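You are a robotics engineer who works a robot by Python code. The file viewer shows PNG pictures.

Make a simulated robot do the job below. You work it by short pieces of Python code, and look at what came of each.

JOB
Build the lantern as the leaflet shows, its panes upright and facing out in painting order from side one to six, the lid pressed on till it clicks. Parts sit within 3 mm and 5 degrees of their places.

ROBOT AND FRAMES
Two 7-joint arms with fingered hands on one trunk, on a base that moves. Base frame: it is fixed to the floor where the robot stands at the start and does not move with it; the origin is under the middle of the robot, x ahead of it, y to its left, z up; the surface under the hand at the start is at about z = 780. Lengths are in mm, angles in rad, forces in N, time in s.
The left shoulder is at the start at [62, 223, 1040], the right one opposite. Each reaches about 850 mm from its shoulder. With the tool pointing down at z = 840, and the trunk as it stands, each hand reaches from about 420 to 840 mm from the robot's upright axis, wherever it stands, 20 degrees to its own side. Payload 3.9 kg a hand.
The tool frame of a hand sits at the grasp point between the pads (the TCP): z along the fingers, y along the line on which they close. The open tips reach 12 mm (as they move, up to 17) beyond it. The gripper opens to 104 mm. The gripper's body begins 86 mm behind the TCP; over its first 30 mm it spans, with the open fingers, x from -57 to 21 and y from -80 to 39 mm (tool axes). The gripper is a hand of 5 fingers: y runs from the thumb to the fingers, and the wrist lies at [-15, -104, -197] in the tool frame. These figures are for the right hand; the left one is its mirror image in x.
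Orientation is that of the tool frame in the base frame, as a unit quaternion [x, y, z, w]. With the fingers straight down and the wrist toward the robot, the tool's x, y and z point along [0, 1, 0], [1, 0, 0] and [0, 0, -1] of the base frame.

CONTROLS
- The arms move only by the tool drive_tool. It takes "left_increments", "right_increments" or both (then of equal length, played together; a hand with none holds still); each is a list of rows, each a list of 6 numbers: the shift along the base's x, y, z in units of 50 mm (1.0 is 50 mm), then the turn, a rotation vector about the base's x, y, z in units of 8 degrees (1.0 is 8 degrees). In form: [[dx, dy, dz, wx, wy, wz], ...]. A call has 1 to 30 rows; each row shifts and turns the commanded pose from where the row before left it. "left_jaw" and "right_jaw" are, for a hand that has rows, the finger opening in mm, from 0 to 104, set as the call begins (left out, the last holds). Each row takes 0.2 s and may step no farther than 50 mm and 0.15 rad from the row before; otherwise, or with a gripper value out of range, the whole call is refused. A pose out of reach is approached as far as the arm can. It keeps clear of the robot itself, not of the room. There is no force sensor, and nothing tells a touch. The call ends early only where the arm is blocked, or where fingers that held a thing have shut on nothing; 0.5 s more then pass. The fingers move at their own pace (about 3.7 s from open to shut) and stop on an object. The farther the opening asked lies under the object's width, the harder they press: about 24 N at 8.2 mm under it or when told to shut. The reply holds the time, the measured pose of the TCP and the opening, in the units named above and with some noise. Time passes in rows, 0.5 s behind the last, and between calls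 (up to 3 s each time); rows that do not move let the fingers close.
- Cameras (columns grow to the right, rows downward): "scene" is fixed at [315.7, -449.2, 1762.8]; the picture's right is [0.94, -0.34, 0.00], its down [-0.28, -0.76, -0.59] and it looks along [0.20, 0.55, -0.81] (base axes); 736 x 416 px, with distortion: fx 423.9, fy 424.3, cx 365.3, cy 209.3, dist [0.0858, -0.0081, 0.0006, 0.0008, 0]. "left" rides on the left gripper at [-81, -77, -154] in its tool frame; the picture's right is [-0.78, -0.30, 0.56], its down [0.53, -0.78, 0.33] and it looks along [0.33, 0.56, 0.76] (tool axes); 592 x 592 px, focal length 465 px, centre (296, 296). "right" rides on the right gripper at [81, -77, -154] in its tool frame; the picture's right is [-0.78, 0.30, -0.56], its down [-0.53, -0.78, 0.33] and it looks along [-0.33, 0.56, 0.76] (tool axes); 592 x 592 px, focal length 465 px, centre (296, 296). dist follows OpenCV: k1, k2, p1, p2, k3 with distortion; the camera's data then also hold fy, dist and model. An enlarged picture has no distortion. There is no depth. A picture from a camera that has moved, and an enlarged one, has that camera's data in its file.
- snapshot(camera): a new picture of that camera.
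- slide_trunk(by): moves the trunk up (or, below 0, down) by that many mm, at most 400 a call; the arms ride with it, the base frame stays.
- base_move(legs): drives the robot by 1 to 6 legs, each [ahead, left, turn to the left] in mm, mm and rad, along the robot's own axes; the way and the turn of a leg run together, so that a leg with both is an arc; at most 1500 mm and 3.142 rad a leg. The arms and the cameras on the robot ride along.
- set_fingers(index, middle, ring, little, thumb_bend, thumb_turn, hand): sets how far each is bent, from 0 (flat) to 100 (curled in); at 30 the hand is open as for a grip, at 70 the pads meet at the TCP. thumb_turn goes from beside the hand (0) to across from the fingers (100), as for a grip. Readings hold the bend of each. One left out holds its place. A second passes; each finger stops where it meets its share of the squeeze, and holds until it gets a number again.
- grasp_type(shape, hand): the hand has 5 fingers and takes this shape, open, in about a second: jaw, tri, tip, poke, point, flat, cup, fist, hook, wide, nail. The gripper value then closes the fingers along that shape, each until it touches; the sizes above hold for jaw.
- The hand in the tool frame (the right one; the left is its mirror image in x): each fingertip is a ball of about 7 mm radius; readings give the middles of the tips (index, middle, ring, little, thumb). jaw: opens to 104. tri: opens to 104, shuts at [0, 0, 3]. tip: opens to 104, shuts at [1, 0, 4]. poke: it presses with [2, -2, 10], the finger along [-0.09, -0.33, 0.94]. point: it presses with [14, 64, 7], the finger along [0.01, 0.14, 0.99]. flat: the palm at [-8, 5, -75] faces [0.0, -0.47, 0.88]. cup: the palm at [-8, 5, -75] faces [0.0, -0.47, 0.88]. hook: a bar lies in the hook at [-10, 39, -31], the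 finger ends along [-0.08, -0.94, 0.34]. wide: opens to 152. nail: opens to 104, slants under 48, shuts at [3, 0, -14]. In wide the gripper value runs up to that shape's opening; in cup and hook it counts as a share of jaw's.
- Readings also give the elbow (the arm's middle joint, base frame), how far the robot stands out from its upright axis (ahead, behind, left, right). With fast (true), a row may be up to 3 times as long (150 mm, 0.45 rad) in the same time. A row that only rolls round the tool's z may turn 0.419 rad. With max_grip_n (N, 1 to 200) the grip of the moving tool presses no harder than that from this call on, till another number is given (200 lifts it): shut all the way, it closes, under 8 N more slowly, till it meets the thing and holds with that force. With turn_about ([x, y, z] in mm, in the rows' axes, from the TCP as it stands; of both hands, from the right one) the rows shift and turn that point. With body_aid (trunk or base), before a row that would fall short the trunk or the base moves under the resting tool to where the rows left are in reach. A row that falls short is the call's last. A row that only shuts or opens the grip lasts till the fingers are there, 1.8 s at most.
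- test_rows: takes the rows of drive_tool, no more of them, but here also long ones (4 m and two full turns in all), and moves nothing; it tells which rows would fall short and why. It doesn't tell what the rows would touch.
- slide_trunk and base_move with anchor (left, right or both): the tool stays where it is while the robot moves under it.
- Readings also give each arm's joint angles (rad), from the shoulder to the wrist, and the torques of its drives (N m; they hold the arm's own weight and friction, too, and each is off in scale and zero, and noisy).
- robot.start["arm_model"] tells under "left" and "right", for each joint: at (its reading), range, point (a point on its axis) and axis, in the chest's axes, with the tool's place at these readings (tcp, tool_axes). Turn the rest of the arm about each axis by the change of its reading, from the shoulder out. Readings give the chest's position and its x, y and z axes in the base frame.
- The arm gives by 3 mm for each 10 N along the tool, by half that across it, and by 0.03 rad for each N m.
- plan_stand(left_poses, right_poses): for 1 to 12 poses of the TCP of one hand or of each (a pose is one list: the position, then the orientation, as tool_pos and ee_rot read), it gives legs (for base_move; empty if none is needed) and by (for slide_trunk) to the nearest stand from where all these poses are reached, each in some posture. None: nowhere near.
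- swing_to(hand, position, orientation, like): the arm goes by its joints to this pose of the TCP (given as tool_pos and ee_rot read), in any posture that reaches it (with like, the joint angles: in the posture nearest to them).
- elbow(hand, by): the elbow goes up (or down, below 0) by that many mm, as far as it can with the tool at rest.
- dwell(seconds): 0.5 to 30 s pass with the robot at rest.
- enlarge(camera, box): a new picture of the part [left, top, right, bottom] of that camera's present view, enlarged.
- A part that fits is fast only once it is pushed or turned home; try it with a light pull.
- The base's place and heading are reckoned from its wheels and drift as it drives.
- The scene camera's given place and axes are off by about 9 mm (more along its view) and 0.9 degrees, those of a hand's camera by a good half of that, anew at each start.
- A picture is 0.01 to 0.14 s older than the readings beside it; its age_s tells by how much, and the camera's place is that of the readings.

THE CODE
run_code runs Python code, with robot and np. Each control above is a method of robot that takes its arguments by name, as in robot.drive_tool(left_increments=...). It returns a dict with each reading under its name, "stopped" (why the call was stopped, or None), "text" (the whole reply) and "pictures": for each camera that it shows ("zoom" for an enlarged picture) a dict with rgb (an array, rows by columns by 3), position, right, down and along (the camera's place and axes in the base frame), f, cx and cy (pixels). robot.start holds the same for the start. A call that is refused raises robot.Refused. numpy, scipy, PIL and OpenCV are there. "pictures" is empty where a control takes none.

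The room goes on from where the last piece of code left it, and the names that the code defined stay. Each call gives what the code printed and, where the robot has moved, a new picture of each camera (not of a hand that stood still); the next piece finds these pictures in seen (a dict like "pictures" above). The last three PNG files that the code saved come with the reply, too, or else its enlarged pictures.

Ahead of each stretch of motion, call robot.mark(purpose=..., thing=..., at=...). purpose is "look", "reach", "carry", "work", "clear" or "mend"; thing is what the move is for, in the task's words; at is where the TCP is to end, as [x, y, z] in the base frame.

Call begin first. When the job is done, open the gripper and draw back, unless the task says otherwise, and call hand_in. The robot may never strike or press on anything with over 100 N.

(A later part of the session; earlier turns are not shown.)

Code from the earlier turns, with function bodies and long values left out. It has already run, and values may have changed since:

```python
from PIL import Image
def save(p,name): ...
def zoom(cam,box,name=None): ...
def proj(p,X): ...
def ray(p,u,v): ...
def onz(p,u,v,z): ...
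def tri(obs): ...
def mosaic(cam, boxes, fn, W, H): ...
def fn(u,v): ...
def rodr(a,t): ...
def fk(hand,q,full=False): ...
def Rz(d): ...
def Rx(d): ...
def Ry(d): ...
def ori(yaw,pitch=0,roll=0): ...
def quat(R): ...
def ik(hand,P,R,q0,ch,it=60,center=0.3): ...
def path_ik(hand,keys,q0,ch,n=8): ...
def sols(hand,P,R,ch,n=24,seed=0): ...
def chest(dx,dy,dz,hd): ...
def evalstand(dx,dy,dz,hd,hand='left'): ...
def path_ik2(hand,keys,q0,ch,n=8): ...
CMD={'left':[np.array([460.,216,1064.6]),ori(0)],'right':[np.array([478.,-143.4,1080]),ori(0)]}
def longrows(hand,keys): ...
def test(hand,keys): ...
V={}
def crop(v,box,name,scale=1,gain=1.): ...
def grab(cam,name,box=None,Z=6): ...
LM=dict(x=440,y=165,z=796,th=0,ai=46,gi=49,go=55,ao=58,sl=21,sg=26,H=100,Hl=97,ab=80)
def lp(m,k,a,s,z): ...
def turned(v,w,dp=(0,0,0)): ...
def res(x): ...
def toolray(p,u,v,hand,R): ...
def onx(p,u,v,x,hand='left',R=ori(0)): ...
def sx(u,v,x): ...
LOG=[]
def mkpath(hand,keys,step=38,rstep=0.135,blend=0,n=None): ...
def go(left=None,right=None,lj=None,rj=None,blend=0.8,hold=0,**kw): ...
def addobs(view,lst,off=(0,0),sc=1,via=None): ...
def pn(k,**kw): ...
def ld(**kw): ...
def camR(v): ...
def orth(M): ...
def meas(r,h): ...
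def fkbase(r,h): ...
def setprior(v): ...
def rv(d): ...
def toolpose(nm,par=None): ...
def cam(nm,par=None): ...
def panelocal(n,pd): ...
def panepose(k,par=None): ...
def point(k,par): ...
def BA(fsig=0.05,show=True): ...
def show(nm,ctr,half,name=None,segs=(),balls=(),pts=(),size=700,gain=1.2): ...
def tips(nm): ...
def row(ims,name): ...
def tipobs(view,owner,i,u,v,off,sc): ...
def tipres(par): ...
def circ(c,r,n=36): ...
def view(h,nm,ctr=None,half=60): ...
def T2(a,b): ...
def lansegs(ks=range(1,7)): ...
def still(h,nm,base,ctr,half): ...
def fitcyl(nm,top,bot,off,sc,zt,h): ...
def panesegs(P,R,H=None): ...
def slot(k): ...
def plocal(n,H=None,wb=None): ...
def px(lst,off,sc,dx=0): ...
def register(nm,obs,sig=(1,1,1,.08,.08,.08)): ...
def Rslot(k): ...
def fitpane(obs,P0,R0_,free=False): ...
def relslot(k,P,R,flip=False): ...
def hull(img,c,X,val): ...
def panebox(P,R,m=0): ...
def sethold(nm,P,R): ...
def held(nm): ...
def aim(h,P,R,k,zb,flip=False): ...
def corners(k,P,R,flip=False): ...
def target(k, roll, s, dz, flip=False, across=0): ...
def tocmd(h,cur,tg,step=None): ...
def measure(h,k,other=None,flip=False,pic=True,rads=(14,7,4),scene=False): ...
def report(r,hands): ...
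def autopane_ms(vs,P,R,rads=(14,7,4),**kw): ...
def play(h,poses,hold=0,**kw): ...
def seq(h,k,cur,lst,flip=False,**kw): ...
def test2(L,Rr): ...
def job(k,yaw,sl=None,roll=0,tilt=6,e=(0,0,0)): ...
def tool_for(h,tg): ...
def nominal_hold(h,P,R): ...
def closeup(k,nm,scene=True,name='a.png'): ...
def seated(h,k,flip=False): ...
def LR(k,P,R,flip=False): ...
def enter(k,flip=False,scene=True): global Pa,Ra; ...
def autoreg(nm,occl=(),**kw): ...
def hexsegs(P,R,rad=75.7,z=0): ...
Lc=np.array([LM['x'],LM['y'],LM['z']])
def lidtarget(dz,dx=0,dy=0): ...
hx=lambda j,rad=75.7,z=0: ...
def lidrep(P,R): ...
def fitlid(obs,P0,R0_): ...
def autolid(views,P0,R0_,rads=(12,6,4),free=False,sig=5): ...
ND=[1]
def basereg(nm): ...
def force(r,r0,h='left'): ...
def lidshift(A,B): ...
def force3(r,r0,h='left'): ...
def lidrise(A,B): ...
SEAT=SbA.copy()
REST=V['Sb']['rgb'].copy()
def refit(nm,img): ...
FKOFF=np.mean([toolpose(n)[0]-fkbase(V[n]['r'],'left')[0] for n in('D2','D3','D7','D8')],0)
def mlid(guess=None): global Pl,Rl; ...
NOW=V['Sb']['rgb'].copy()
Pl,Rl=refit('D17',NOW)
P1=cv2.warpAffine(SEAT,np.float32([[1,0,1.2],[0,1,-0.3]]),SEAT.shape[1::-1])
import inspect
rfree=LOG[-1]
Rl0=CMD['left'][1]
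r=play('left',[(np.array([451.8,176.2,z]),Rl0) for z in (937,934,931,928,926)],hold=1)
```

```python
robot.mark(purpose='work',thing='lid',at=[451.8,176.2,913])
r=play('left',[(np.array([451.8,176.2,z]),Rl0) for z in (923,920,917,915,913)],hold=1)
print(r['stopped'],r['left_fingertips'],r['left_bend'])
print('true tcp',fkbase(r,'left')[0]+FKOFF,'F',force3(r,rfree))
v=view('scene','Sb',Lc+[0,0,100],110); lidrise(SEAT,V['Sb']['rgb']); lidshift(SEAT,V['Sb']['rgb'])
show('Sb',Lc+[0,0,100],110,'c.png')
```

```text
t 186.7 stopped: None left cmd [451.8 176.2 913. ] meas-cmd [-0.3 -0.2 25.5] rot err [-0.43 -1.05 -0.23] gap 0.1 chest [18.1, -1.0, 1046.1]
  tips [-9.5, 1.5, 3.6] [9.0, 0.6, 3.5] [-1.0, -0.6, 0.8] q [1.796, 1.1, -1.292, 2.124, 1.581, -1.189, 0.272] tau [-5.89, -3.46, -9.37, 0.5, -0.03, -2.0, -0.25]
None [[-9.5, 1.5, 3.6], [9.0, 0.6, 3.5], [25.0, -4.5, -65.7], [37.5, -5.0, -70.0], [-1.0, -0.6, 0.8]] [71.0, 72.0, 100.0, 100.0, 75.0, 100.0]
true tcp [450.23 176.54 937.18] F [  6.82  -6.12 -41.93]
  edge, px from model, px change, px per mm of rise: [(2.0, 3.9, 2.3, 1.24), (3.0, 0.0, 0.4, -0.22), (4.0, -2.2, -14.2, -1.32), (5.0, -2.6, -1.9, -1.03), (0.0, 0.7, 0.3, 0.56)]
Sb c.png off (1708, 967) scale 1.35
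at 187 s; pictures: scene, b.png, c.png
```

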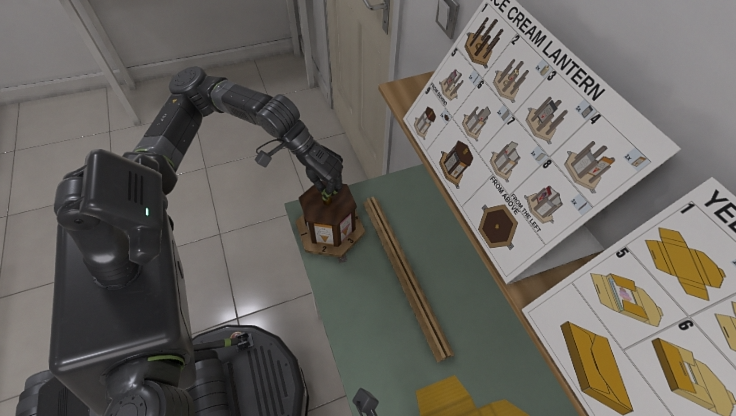

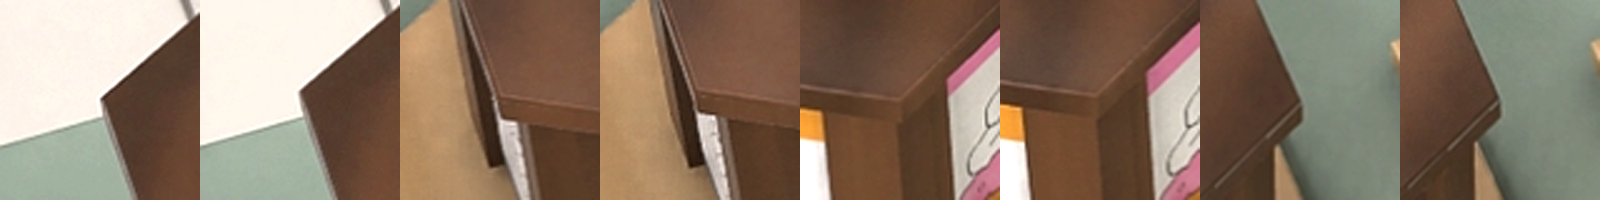

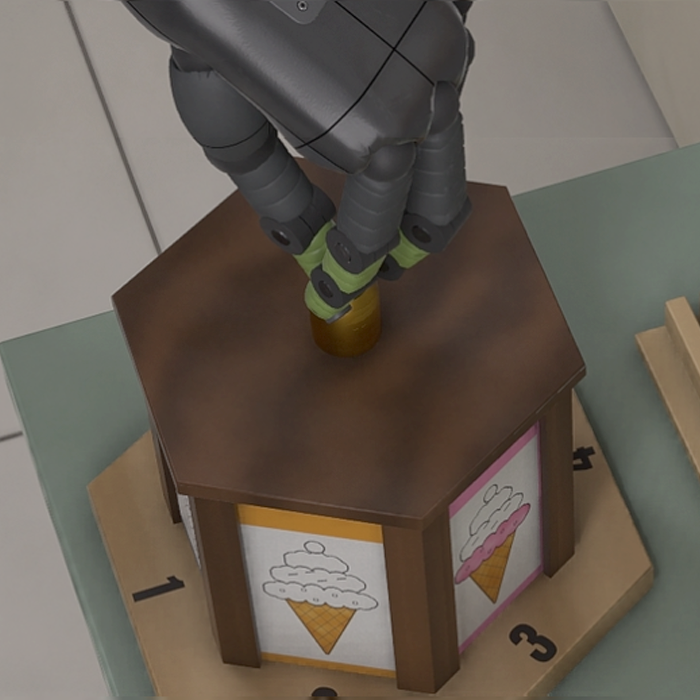

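```python
np.set_printoptions(precision=1,suppress=True,linewidth=200)
for i,l in enumerate(LOG):
    if i>=len(LOG)-34:
        try:
            print(i,l['time'],np.array(l['left_tool_pos']),'fk',fkbase(l,'left')[0]+FKOFF,'gap',l['left_finger_gap'],'F',force3(l,rfree),'tips',np.array(l['left_fingertips'])[[0,1,4]].ravel(),'chest',np.array(l['chest position']),l['stopped'])
        except Exception as e: print(i,e)
print('REST vs now');lidrise(REST,V['Sb']['rgb'])
print('NOW vs now');lidrise(NOW,V['Sb']['rgb'])
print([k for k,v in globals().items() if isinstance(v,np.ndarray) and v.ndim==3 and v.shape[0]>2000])
print(list(V.keys()))
```

```text
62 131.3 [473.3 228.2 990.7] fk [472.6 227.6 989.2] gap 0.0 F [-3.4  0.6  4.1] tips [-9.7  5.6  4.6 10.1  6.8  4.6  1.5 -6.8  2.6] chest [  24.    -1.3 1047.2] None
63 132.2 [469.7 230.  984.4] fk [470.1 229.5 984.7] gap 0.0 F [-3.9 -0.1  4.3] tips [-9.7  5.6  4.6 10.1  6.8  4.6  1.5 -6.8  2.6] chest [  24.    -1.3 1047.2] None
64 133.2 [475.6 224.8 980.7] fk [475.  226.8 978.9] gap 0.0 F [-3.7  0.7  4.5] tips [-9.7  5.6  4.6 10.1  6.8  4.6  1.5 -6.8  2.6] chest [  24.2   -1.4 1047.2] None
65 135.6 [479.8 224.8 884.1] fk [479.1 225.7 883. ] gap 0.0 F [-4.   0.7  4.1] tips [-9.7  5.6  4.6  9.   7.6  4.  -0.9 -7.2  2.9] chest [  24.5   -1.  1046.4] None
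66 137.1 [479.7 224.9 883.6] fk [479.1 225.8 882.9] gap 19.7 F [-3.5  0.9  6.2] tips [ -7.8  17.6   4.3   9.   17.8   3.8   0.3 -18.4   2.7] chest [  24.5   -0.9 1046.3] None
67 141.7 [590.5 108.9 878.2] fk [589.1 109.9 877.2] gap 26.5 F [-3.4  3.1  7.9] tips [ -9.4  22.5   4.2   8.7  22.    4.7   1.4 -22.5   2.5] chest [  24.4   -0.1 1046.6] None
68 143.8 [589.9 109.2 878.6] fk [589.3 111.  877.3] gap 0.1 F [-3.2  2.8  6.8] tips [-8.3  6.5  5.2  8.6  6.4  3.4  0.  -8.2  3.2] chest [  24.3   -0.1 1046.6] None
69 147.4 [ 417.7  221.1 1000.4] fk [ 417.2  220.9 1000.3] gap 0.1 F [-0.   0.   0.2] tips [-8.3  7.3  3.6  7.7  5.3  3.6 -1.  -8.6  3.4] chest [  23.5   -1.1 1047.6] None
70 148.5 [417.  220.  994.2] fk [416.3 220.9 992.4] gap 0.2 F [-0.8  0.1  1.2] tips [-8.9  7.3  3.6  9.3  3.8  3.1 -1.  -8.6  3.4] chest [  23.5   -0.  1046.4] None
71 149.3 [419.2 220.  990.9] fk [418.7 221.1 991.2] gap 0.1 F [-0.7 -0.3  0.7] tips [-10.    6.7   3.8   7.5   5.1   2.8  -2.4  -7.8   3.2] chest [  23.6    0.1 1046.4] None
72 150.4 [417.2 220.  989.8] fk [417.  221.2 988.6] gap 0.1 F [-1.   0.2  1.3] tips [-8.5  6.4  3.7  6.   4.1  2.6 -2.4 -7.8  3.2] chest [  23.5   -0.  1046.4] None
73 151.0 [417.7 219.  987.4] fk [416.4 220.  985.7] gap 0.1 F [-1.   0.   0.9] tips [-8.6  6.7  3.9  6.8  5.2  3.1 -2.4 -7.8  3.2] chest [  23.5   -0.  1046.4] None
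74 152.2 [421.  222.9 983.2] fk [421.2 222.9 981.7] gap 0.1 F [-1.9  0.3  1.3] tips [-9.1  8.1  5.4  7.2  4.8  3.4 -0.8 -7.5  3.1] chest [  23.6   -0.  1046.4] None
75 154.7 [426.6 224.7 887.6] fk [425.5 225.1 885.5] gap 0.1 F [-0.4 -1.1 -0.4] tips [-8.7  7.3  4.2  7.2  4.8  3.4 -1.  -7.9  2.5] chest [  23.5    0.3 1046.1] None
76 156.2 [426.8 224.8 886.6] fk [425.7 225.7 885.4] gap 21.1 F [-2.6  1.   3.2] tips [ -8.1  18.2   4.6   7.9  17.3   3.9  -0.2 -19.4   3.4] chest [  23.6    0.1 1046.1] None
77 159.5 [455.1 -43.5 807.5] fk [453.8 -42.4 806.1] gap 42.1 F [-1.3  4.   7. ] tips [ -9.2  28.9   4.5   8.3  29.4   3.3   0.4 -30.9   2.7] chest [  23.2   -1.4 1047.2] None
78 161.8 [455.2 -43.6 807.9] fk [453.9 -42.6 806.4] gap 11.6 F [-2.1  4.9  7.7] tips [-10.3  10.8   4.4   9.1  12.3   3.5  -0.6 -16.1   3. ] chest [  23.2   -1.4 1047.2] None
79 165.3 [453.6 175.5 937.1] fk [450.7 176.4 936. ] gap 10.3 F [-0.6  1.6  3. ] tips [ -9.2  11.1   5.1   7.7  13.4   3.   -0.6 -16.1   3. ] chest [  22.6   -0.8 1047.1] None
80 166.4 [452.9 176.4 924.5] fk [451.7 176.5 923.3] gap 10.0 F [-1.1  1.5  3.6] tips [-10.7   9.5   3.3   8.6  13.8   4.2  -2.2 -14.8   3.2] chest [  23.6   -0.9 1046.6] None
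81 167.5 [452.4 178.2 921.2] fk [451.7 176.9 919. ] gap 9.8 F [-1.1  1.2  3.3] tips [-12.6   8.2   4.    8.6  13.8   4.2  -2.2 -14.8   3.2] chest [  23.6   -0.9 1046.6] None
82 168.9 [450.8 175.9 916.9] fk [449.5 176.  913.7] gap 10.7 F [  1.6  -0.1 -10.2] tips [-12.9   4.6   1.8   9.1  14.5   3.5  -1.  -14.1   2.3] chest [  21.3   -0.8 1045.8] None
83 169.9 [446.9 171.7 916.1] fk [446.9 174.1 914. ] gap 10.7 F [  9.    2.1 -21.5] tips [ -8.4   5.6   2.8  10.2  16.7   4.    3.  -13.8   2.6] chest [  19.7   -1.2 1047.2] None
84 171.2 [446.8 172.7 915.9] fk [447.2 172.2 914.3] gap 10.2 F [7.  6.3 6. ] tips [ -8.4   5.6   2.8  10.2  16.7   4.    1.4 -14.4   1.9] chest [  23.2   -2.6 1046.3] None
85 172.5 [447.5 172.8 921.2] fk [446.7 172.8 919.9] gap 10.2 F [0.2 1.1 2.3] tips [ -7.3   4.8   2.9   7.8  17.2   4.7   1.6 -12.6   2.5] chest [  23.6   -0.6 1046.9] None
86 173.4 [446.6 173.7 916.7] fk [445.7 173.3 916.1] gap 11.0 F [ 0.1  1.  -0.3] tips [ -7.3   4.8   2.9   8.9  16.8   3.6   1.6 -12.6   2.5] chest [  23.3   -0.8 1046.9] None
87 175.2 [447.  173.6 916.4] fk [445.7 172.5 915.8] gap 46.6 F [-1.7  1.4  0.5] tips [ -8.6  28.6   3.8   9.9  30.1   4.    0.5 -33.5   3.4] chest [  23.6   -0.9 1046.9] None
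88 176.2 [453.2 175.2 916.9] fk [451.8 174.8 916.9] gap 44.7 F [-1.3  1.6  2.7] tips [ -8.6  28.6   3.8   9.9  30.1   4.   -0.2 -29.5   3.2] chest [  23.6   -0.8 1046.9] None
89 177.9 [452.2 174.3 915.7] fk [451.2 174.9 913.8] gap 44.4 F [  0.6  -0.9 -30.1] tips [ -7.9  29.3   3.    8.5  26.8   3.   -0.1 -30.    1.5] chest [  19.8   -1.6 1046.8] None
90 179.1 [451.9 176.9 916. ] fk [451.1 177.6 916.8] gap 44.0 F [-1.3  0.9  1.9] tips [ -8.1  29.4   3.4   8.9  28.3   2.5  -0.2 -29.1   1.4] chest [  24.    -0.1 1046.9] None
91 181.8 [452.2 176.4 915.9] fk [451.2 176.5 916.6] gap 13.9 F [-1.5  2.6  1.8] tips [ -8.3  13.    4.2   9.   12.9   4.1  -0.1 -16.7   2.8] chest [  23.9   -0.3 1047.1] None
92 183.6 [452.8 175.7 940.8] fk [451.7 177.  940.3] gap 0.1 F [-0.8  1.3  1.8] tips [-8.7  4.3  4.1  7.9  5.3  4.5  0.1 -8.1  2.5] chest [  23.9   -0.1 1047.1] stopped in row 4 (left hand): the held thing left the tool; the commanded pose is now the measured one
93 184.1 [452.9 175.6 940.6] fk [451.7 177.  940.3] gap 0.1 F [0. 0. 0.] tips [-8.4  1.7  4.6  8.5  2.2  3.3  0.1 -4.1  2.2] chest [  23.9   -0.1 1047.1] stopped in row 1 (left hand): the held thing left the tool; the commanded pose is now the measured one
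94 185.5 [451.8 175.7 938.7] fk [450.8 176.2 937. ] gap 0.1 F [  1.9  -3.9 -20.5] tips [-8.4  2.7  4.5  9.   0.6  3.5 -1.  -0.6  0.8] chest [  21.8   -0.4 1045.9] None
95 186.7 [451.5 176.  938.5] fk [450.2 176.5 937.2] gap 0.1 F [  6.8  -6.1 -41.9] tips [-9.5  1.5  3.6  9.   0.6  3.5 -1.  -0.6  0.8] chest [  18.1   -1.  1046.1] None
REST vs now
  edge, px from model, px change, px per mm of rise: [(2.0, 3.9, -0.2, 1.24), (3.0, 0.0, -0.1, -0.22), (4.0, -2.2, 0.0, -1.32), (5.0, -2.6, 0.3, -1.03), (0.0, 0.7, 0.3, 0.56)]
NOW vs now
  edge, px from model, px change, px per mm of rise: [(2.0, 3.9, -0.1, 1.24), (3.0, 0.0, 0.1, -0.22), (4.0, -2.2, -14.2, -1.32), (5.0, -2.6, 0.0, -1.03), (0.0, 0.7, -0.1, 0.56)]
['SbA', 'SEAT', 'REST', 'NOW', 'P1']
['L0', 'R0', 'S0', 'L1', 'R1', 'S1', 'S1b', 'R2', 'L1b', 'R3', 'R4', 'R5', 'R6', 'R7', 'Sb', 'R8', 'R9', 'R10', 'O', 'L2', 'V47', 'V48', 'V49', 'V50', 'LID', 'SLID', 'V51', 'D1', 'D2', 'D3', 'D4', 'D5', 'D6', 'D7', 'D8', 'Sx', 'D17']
at 187 s; pictures: none, as the robot has not moved
```

```python
PRESSED=V['Sb']['rgb'].copy()
robot.mark(purpose='reach',thing='lid knob',at=[451.8,176.2,916])
r=play('left',[(np.array([451.8,176.2,z]),Rl0) for z in (922,932,940)],hold=0)
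r=play('left',[(np.array([451.8,176.2,z]),Rl0) for z in (941,941.5,941.5,941.5,941,940,937,931,924,919,916)],hold=0,left_jaw=38)
print(r['stopped'],r['left_fingertips'],r['left_bend'])
print('true tcp',fkbase(r,'left')[0]+FKOFF,'F',force3(r,rfree))
v=view('scene','Sb',Lc+[0,0,100],110); lidrise(SEAT,V['Sb']['rgb'])
show('Sb',Lc+[0,0,100],110,'c.png')
print('P1');lidrise(SEAT,P1)
```

```text
t 187.8 stopped: None left cmd [451.8 176.2 940. ] meas-cmd [ 0.1 -3.4  1.5] rot err [ 0.2  0.2 -0.3] gap 0.1 chest [23.5, -1.8, 1044.6]
  tips [-9.5, 1.5, 3.6] [9.1, 0.5, 2.9] [-1.1, -1.1, 1.1] q [1.81, 1.086, -1.279, 2.121, 1.6, -1.225, 0.284] tau [10.65, -0.99, 5.89, -1.71, -0.18, 0.79, 0.04]
t 190.4 stopped: None left cmd [451.8 176.2 916. ] meas-cmd [ 1.4 -1.3  0.5] rot err [ 0.1  0.  -0.2] gap 37.7 chest [23.3, -1.5, 1044.8]
  tips [-9.4, 26.7, 3.9] [8.8, 25.6, 4.3] [0.2, -27.2, 3.3] q [1.752, 1.105, -1.3, 2.143, 1.545, -1.175, 0.283] tau [10.25, -0.47, 5.48, -0.96, -0.17, 0.81, 0.13]
None [[-9.4, 26.7, 3.9], [8.8, 25.6, 4.3], [24.5, -7.6, -55.5], [36.4, -8.3, -61.1], [0.2, -27.2, 3.3]] [55.0, 55.0, 95.0, 96.0, 56.0, 100.0]
true tcp [451.4 175.9 914.1] F [-0.5  0.3  0.8]
  edge, px from model, px change, px per mm of rise: [(2.0, 3.9, 2.3, 1.24), (3.0, 0.0, 0.4, -0.22), (4.0, -2.2, -14.2, -1.32), (5.0, -2.6, -1.9, -1.03), (0.0, 0.6, 0.2, 0.56)]
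Sb c.png off (1708, 967) scale 1.35
P1
  edge, px from model, px change, px per mm of rise: [(2.0, 1.0, -0.6, 1.24), (3.0, -1.5, -1.1, -0.22), (4.0, 11.6, -0.4, -1.32), (5.0, -0.1, 0.6, -1.03), (0.0, 1.6, 1.2, 0.56)]
at 190 s; pictures: scene, right, left, c.png
```

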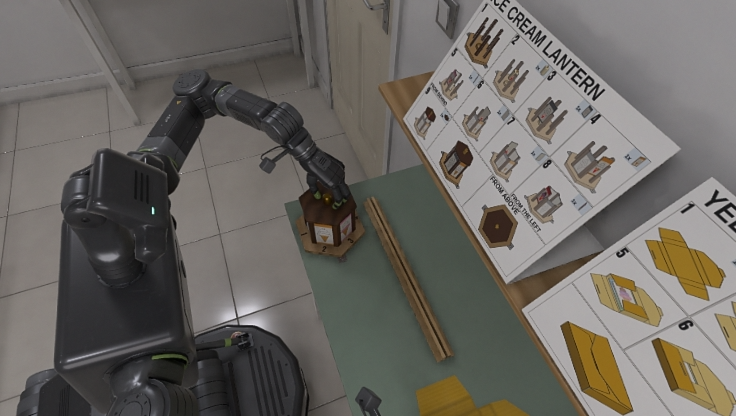

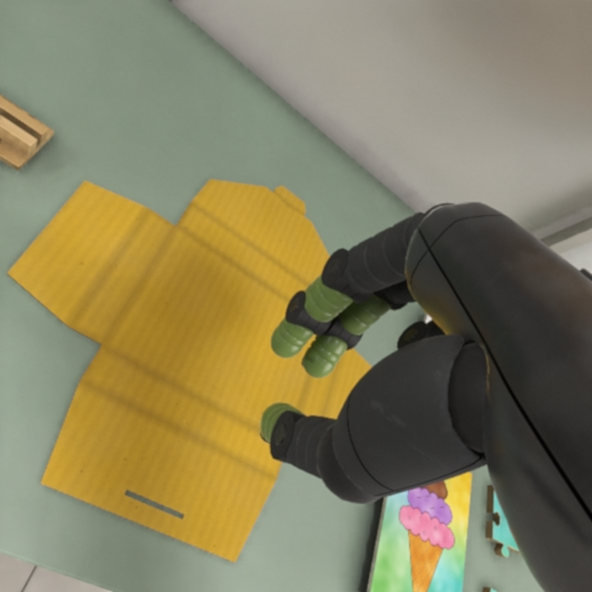

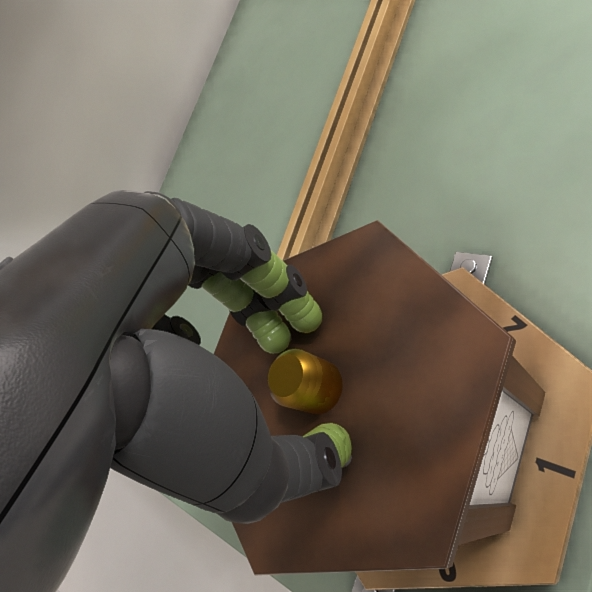

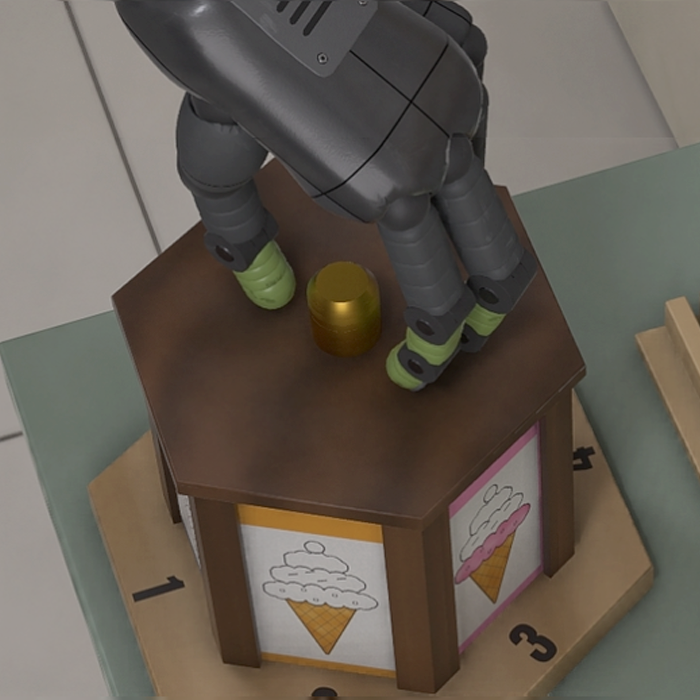

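```python
ropen=LOG[-1]
r=play('left',[(np.array([451.8,176.2,917.0]),Rl0)],hold=6,left_jaw=0,max_grip_n=20)
print('true tcp',fkbase(r,'left')[0]+FKOFF,'F',force3(r,ropen))
rg=LOG[-1]
v=view('scene','Sb',Lc+[0,0,100],110); lidrise(PRESSED,V['Sb']['rgb'])
if r['stopped'] is None and r['left_finger_gap']>6:
    robot.mark(purpose='work',thing='lid (light check pull)',at=[451.8,176.2,922])
    r=play('left',[(np.array([451.8,176.2,z]),Rl0) for z in (919,921,922)],hold=0)
    print('true tcp',fkbase(r,'left')[0]+FKOFF,'F',force3(r,ropen))
    v=view('scene','Sb',Lc+[0,0,100],110); lidrise(PRESSED,V['Sb']['rgb']);lidshift(PRESSED,V['Sb']['rgb'])
show('Sb',Lc+[0,0,100],110,'c.png')
```

```text
t 192.3 stopped: None left cmd [451.8 176.2 917. ] meas-cmd [0.3 0.7 0.3] rot err [ 0.1  0.  -0.2] gap 14.1 chest [23.2, -1.6, 1044.8]
  tips [-8.7, 11.5, 3.0] [7.7, 13.2, 4.1] [0.3, -16.2, 2.6] q [1.752, 1.105, -1.299, 2.143, 1.548, -1.176, 0.281] tau [11.48, -0.09, 6.11, -1.61, -0.28, 0.84, 0.1]
true tcp [450.8 175.7 914.4] F [0.1 1.2 2.2]
  edge, px from model, px change, px per mm of rise: [(2.0, 3.9, 0.0, 1.24), (3.0, 0.0, 0.0, -0.22), (4.0, 12.1, 14.3, -1.32), (5.0, -2.6, 0.0, -1.03), (0.0, 0.7, 0.0, 0.56)]
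t 193.5 stopped: None left cmd [451.8 176.2 922. ] meas-cmd [ 1.5 -0.6  0.3] rot err [ 0.1  0.  -0.2] gap 13.1 chest [23.5, -1.6, 1044.9]
  tips [-8.2, 12.2, 4.5] [8.7, 12.6, 3.7] [0.3, -16.2, 2.6] q [1.761, 1.1, -1.293, 2.136, 1.557, -1.185, 0.281] tau [11.06, -0.41, 6.09, -1.23, -0.12, 0.82, 0.12]
true tcp [452.2 175.3 919.4] F [-0.6  0.8  2. ]
  edge, px from model, px change, px per mm of rise: [(2.0, 10.1, 6.2, 1.24), (3.0, 1.3, 1.3, -0.22), (4.0, 12.1, 14.3, -1.32), (5.0, -4.4, -1.8, -1.03), (0.0, 6.4, 5.7, 0.56)]
Sb c.png off (1708, 967) scale 1.35
at 193 s; pictures: scene, left, b.png, c.png
```

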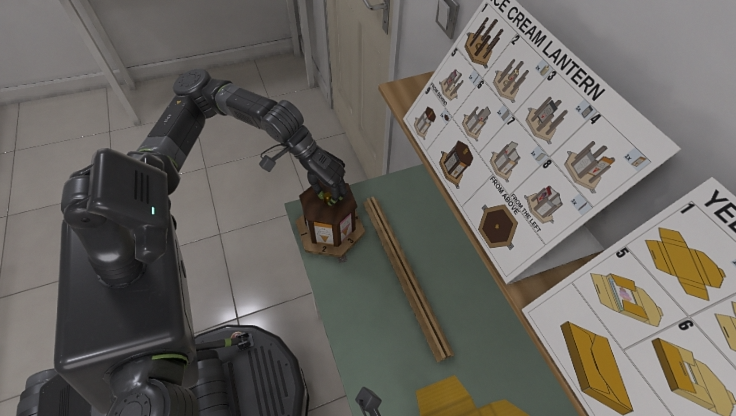

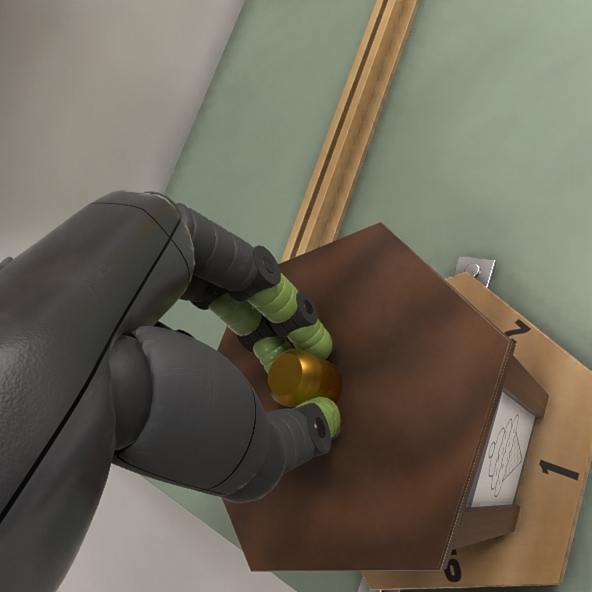

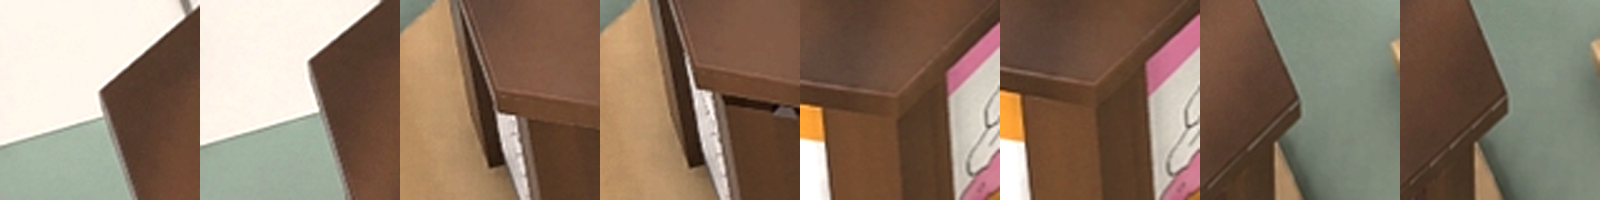

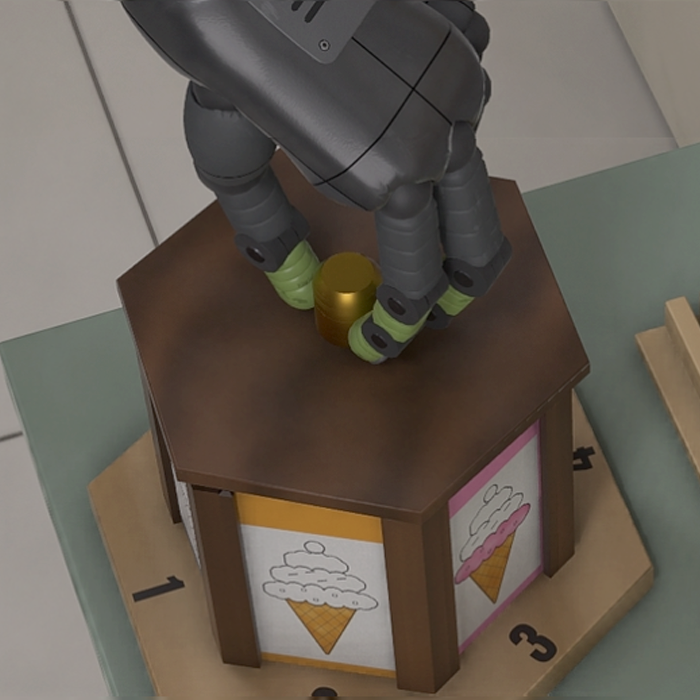

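```python
robot.mark(purpose='mend',thing='lid',at=[451.8,176.2,948])
r=play('left',[(np.array([451.8,176.2,z]),Rl0) for z in (925,931,939,945,948)],hold=0)
rair=LOG[-1]
print('true tcp',fkbase(r,'left')[0]+FKOFF,'F',force3(r,ropen))
print(LM)
```

```text
t 194.8 stopped: None left cmd [451.8 176.2 948. ] meas-cmd [ 2.4 -1.6  1.6] rot err [ 0.1  0.  -0.2] gap 13.0 chest [23.9, -1.6, 1044.1]
  tips [-9.5, 12.0, 4.3] [8.7, 12.6, 3.7] [0.3, -16.2, 2.6] q [1.84, 1.084, -1.29, 2.108, 1.621, -1.23, 0.278] tau [11.55, -1.35, 6.29, -2.13, -0.11, 0.81, 0.08]
true tcp [452.5 174.9 946.4] F [-0.3  1.1  2.7]
{'x': np.float64(451.6654715132537), 'y': np.float64(176.4306705850526), 'z': np.float64(793.2436057653747), 'th': np.float64(0.27044227337254384), 'ai': np.float64(50.54086525766736), 'gi': np.float64(53.585853563149605), 'go': np.float64(58.55480668234326), 'ao': np.float64(61.51733827065291), 'sl': np.float64(23.053995418630482), 'sg': np.float64(27.511985404919326), 'H': np.float64(102.18515413476761), 'Hl': np.float64(100.97698255735445), 'ab': np.float64(84.55723562403163), 'tb': np.float64(13.742347643208111)}
at 195 s; pictures: scene, left
```

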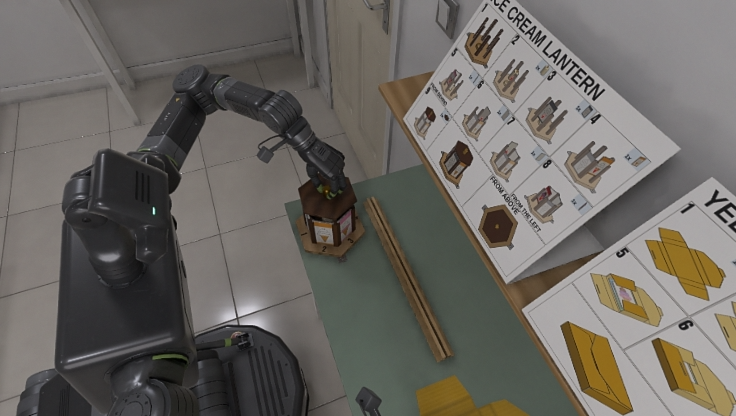

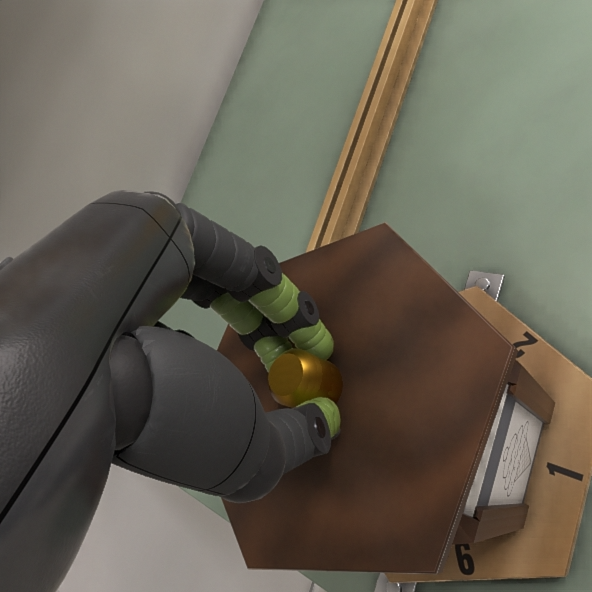

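```python
np.set_printoptions(precision=2,suppress=True,linewidth=200)
g=lidtarget(33,0.8,-0.8)
mlid((g[0],Rz(-2.5)@g[1]))
show('Sb',Lc+[0,0,100],75,'b.png',size=1000,gain=1.8)
nm='D%d'%(ND[0]+10)
show(nm,Lc+[-50,-14,95],60,'c.png',size=1000,gain=1.6)
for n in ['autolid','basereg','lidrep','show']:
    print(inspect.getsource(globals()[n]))
```

```text
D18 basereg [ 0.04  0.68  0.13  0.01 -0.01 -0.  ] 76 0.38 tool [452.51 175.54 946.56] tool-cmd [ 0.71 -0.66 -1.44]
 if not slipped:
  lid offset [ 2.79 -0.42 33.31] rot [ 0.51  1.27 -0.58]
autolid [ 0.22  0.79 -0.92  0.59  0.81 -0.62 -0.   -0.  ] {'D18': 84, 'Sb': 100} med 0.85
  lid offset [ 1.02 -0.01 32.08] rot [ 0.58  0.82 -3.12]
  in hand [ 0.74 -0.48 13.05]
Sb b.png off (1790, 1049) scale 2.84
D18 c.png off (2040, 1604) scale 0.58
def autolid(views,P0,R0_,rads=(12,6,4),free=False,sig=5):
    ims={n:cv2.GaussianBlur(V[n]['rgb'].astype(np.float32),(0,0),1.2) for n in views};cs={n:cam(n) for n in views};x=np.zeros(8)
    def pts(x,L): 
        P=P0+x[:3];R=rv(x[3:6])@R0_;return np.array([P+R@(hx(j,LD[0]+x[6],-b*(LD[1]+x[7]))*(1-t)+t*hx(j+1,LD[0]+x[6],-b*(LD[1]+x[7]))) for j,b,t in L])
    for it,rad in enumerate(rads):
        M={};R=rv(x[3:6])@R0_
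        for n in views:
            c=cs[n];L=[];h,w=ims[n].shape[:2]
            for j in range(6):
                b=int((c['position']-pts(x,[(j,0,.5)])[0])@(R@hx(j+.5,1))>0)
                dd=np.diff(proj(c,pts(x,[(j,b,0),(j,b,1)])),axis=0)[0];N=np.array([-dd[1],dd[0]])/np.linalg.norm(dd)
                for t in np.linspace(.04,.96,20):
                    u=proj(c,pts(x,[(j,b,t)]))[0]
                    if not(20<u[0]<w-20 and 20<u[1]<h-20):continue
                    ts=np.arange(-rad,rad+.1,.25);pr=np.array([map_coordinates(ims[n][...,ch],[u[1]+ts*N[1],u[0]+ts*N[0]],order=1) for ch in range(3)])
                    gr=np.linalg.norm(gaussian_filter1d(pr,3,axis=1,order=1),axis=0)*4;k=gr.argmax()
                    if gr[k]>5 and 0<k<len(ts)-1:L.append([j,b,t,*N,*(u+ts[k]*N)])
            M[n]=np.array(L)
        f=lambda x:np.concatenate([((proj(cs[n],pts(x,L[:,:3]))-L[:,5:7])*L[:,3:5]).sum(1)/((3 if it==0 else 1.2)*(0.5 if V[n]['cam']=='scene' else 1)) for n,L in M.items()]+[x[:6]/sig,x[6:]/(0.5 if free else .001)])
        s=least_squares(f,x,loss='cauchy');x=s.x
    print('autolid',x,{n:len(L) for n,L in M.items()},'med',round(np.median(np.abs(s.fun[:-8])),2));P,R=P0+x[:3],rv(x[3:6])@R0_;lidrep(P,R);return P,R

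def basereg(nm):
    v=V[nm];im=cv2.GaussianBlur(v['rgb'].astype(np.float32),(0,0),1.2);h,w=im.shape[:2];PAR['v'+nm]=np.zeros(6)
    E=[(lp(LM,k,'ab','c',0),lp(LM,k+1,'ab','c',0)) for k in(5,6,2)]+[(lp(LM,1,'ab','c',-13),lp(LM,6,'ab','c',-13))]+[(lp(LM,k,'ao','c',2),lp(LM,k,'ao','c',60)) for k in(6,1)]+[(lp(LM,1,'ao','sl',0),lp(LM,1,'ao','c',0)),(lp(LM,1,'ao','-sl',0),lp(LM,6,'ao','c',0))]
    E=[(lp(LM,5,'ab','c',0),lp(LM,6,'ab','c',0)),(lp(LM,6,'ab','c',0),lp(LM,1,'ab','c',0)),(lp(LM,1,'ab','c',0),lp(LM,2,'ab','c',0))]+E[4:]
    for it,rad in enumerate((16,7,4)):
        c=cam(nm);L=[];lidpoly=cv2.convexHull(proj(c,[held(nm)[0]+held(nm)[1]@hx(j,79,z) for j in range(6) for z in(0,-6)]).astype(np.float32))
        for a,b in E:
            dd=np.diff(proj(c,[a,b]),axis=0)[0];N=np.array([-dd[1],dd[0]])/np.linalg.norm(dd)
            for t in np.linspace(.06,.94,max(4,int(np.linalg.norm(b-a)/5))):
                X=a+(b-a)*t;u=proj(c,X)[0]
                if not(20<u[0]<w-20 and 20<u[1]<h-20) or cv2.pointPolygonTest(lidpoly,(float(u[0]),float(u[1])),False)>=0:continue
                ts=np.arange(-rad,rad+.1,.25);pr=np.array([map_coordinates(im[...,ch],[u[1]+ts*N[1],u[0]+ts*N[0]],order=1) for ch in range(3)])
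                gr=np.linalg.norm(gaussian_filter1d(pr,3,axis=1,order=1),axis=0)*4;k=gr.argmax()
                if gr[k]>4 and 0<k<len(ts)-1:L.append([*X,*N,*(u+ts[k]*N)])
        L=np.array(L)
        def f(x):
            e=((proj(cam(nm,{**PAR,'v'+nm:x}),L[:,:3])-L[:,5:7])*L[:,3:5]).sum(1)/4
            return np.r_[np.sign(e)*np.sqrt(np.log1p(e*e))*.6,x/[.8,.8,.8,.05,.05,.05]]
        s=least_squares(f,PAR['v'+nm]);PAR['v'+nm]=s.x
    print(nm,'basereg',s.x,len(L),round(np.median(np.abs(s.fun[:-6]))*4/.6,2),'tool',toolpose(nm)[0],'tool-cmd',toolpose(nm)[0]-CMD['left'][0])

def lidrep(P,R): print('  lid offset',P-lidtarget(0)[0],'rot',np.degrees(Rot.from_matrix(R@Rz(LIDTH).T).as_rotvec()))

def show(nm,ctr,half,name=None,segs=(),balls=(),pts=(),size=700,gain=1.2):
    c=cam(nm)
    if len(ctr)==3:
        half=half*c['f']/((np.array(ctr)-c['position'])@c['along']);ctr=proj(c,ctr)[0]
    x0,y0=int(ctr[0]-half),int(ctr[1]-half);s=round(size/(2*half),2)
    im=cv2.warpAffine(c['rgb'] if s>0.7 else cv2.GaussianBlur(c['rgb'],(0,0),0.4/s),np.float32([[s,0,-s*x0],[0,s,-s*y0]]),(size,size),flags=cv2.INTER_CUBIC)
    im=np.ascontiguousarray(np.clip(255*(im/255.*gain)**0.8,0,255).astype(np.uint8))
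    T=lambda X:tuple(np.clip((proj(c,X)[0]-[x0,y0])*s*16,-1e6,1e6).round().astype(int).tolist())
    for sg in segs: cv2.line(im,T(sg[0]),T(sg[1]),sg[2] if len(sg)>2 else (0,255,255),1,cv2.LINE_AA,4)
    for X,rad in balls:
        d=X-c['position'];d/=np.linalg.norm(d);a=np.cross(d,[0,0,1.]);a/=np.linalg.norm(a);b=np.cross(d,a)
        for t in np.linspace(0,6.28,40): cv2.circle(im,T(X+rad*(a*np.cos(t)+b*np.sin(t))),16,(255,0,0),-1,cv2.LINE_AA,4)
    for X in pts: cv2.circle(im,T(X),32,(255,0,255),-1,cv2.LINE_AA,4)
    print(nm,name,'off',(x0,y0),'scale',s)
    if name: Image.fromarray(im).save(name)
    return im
at 195 s; pictures: a.png, b.png, c.png
```

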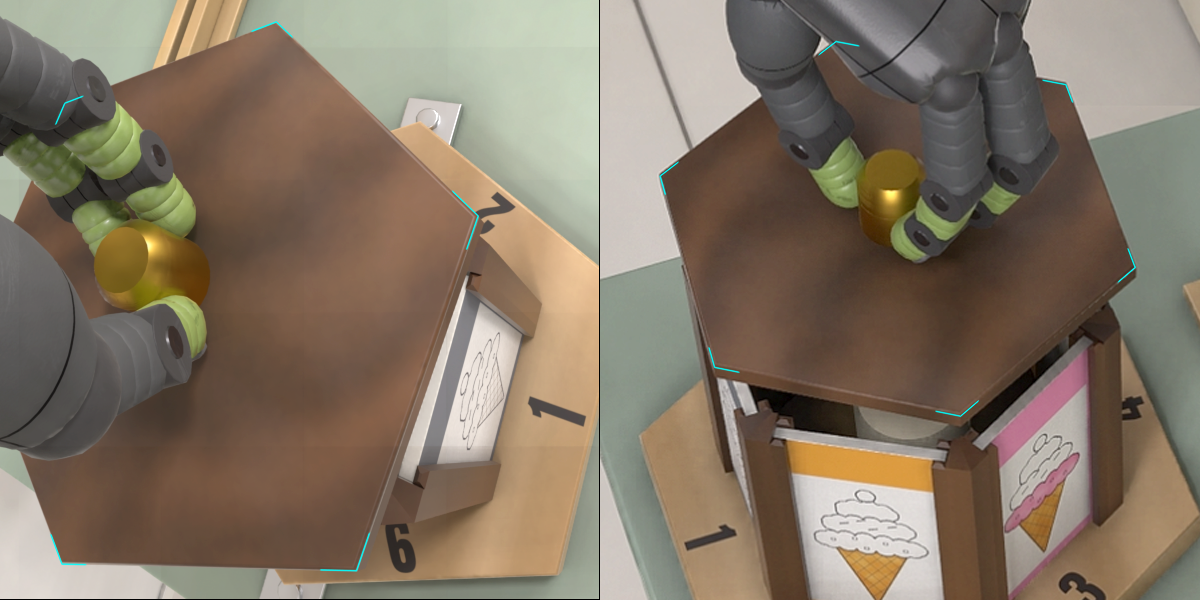

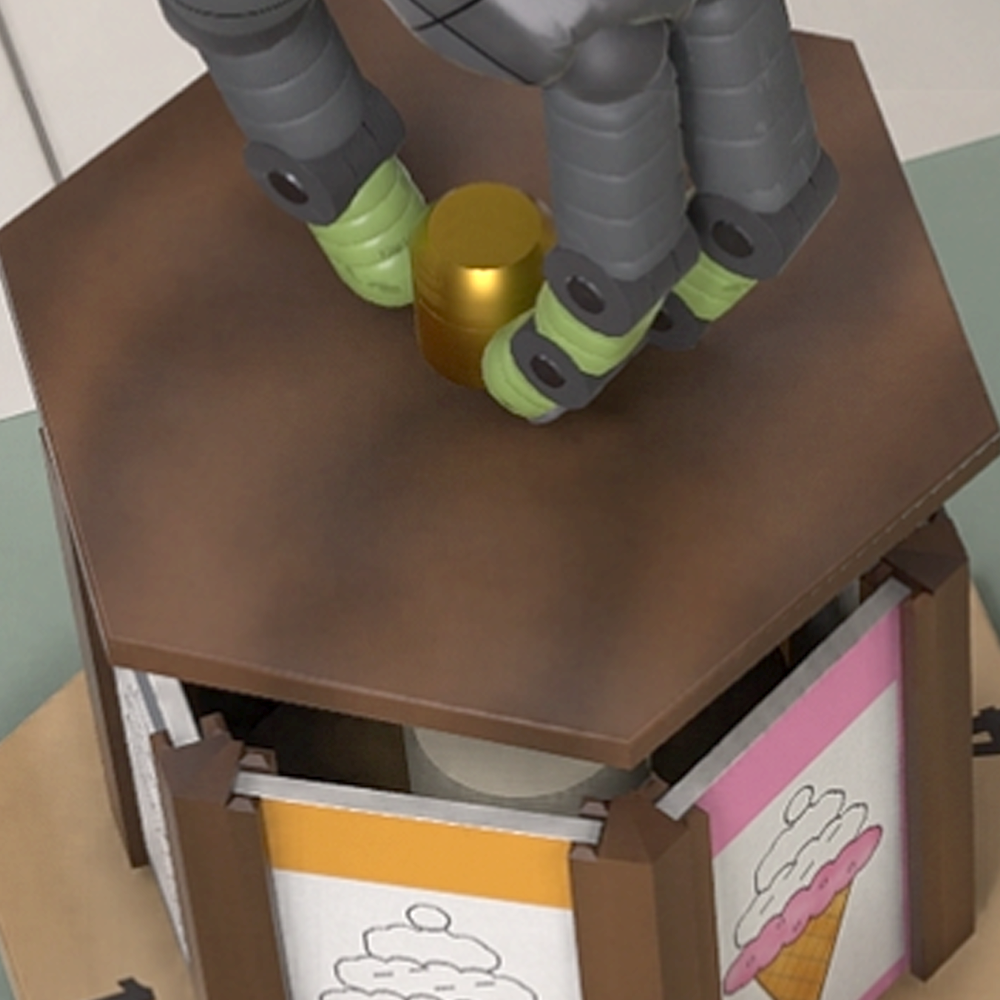

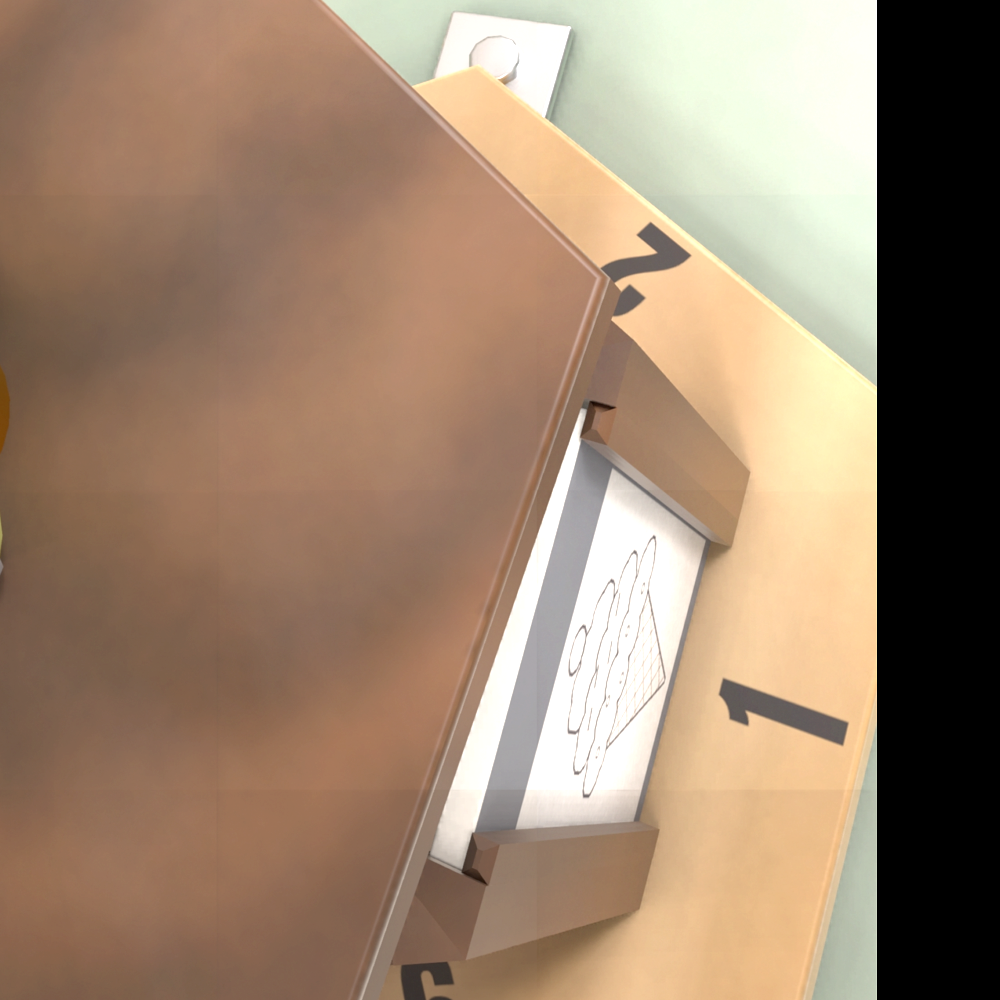

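```python
tg=lidtarget(8);tg=(tg[0],Rz(0.7)@tg[1])
k=tocmd('left',(Pl,Rl),tg)
robot.mark(purpose='carry',thing='lid',at=[float(x) for x in k[0]])
r=go(left=[k+(7,)])
print('F',force3(r,rair))
mlid(tg)
```

```text
t 196.3 stopped: None left cmd [450.58 176.29 923.91] meas-cmd [ 0.52 -1.89  0.19] rot err [ 0.36 -0.12 -0.41] gap 12.7 chest [23.7, -1.5, 1044.2]
  tips [-9.5, 12.0, 4.3] [8.7, 12.6, 3.7] [0.3, -16.2, 2.6] q [1.791, 1.112, -1.316, 2.176, 1.51, -1.18, 0.379] tau [11.39, -0.8, 6.3, -1.2, -0.24, 0.76, 0.12]
F [-0.42  0.14  0.03]
D19 basereg [ 0.84  0.52  0.55  0.01 -0.01 -0.  ] 66 0.99 tool [450.36 175.24 921.97] tool-cmd [-0.22 -1.04 -1.94]
 if not slipped:
  lid offset [-0.96 -0.37  7.49] rot [ 0.24 -0.14  0.46]
autolid [-0.92 -0.43 -0.59  0.29 -0.19 -0.36 -0.   -0.  ] {'D19': 81, 'Sb': 89} med 1.06
  lid offset [-0.92 -0.43  7.41] rot [ 0.29 -0.19  0.34]
  in hand [ 0.72 -0.41 13.13]
at 196 s; pictures: scene, left, a.png
```

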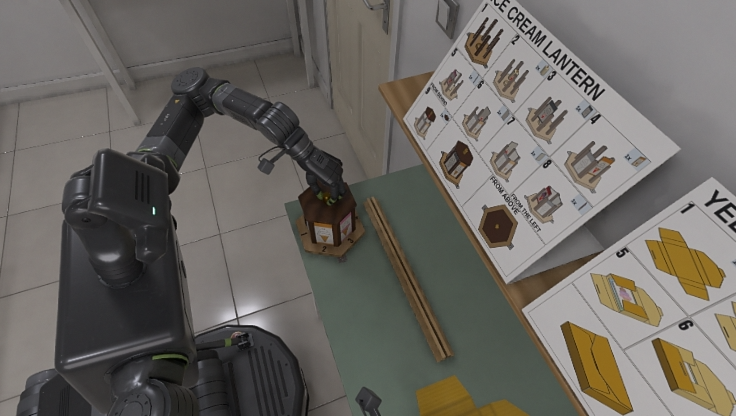

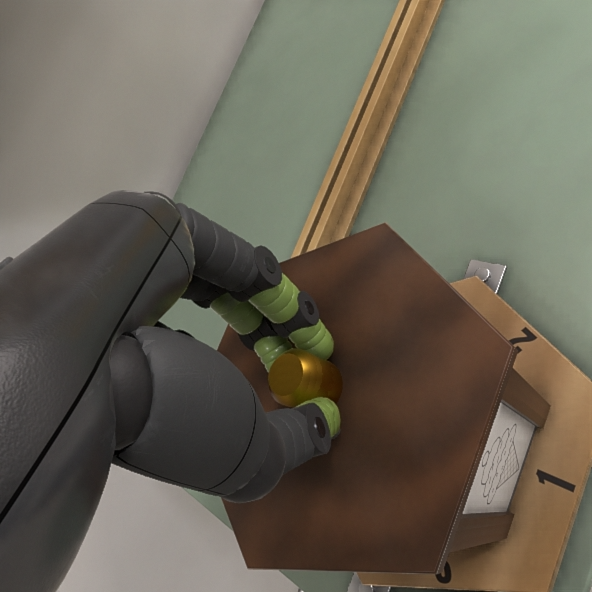

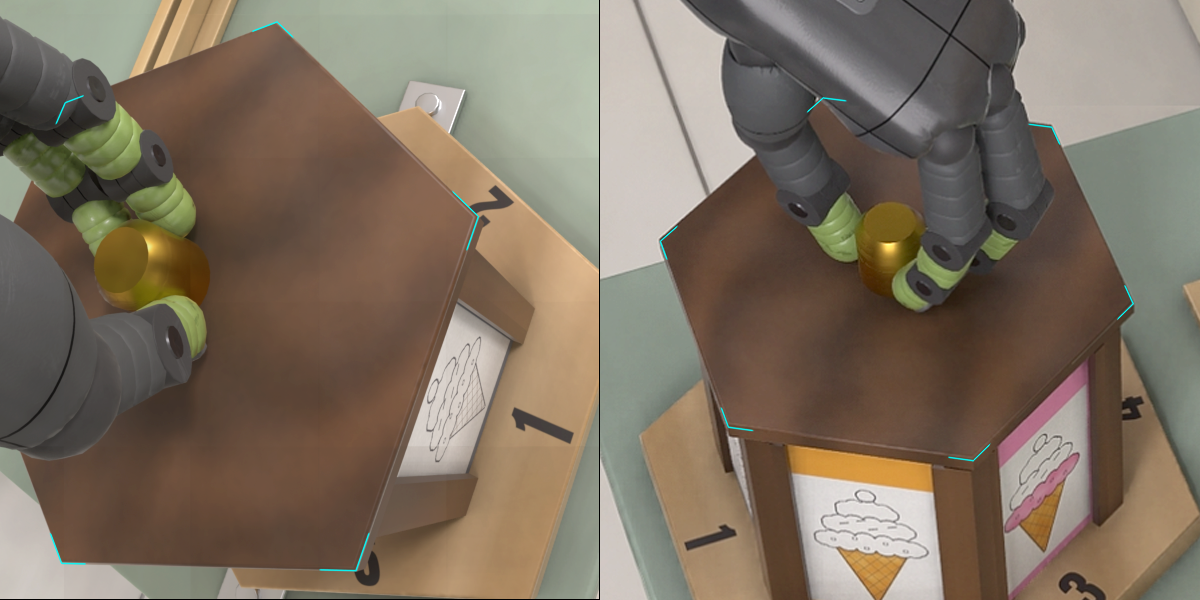

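```python
k=tocmd('left',(Pl,Rl),lidtarget(0))
robot.mark(purpose='carry',thing='lid',at=[float(x) for x in k[0]+[0,0,-1]])
r=play('left',[(k[0]+[0,0,dz],k[1]) for dz in (6,4,2,0.3,-1)])
print('F',force3(r,rair))
mlid(lidtarget(1));lidrise(SEAT,V['Sb']['rgb']);lidshift(SEAT,V['Sb']['rgb']);Q1=V['Sb']['rgb'].copy()
```

```text
t 197.4 stopped: None left cmd [451.55 176.8  915.5 ] meas-cmd [-0.45 -0.2   1.1 ] rot err [ 0.04 -0.09 -0.22] gap 12.8 chest [23.5, -1.8, 1044.2]
  tips [-9.5, 12.0, 4.3] [7.6, 13.2, 3.7] [0.3, -16.2, 2.6] q [1.77, 1.121, -1.319, 2.175, 1.501, -1.159, 0.368] tau [9.61, -0.08, 5.09, -1.87, -0.45, 0.52, -0.02]
F [ 1.53  0.4  -3.88]
D20 basereg [ 0.68  0.29  0.46  0.   -0.01 -0.  ] 60 0.99 tool [451.53 176.12 915.2 ] tool-cmd [-0.03 -0.68 -0.3 ]
 if not slipped:
  lid offset [0.21 0.34 0.63] rot [-0.18 -0.01  0.25]
autolid [ 0.2   0.25 -0.22  0.05  0.05  0.12 -0.   -0.  ] {'D20': 80, 'Sb': 87} med 0.99
  lid offset [0.2  0.25 0.78] rot [0.05 0.05 0.12]
  in hand [ 0.65 -0.36 12.98]
  edge, px from model, px change, px per mm of rise: [(2.0, 3.1, 1.5, 1.24), (3.0, -1.6, -1.2, -0.22), (4.0, 12.0, 0.0, -1.32), (5.0, -2.2, -1.5, -1.03), (0.0, 1.7, 1.3, 0.56)]
at 197 s; pictures: scene, left, a.png, b.png
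```

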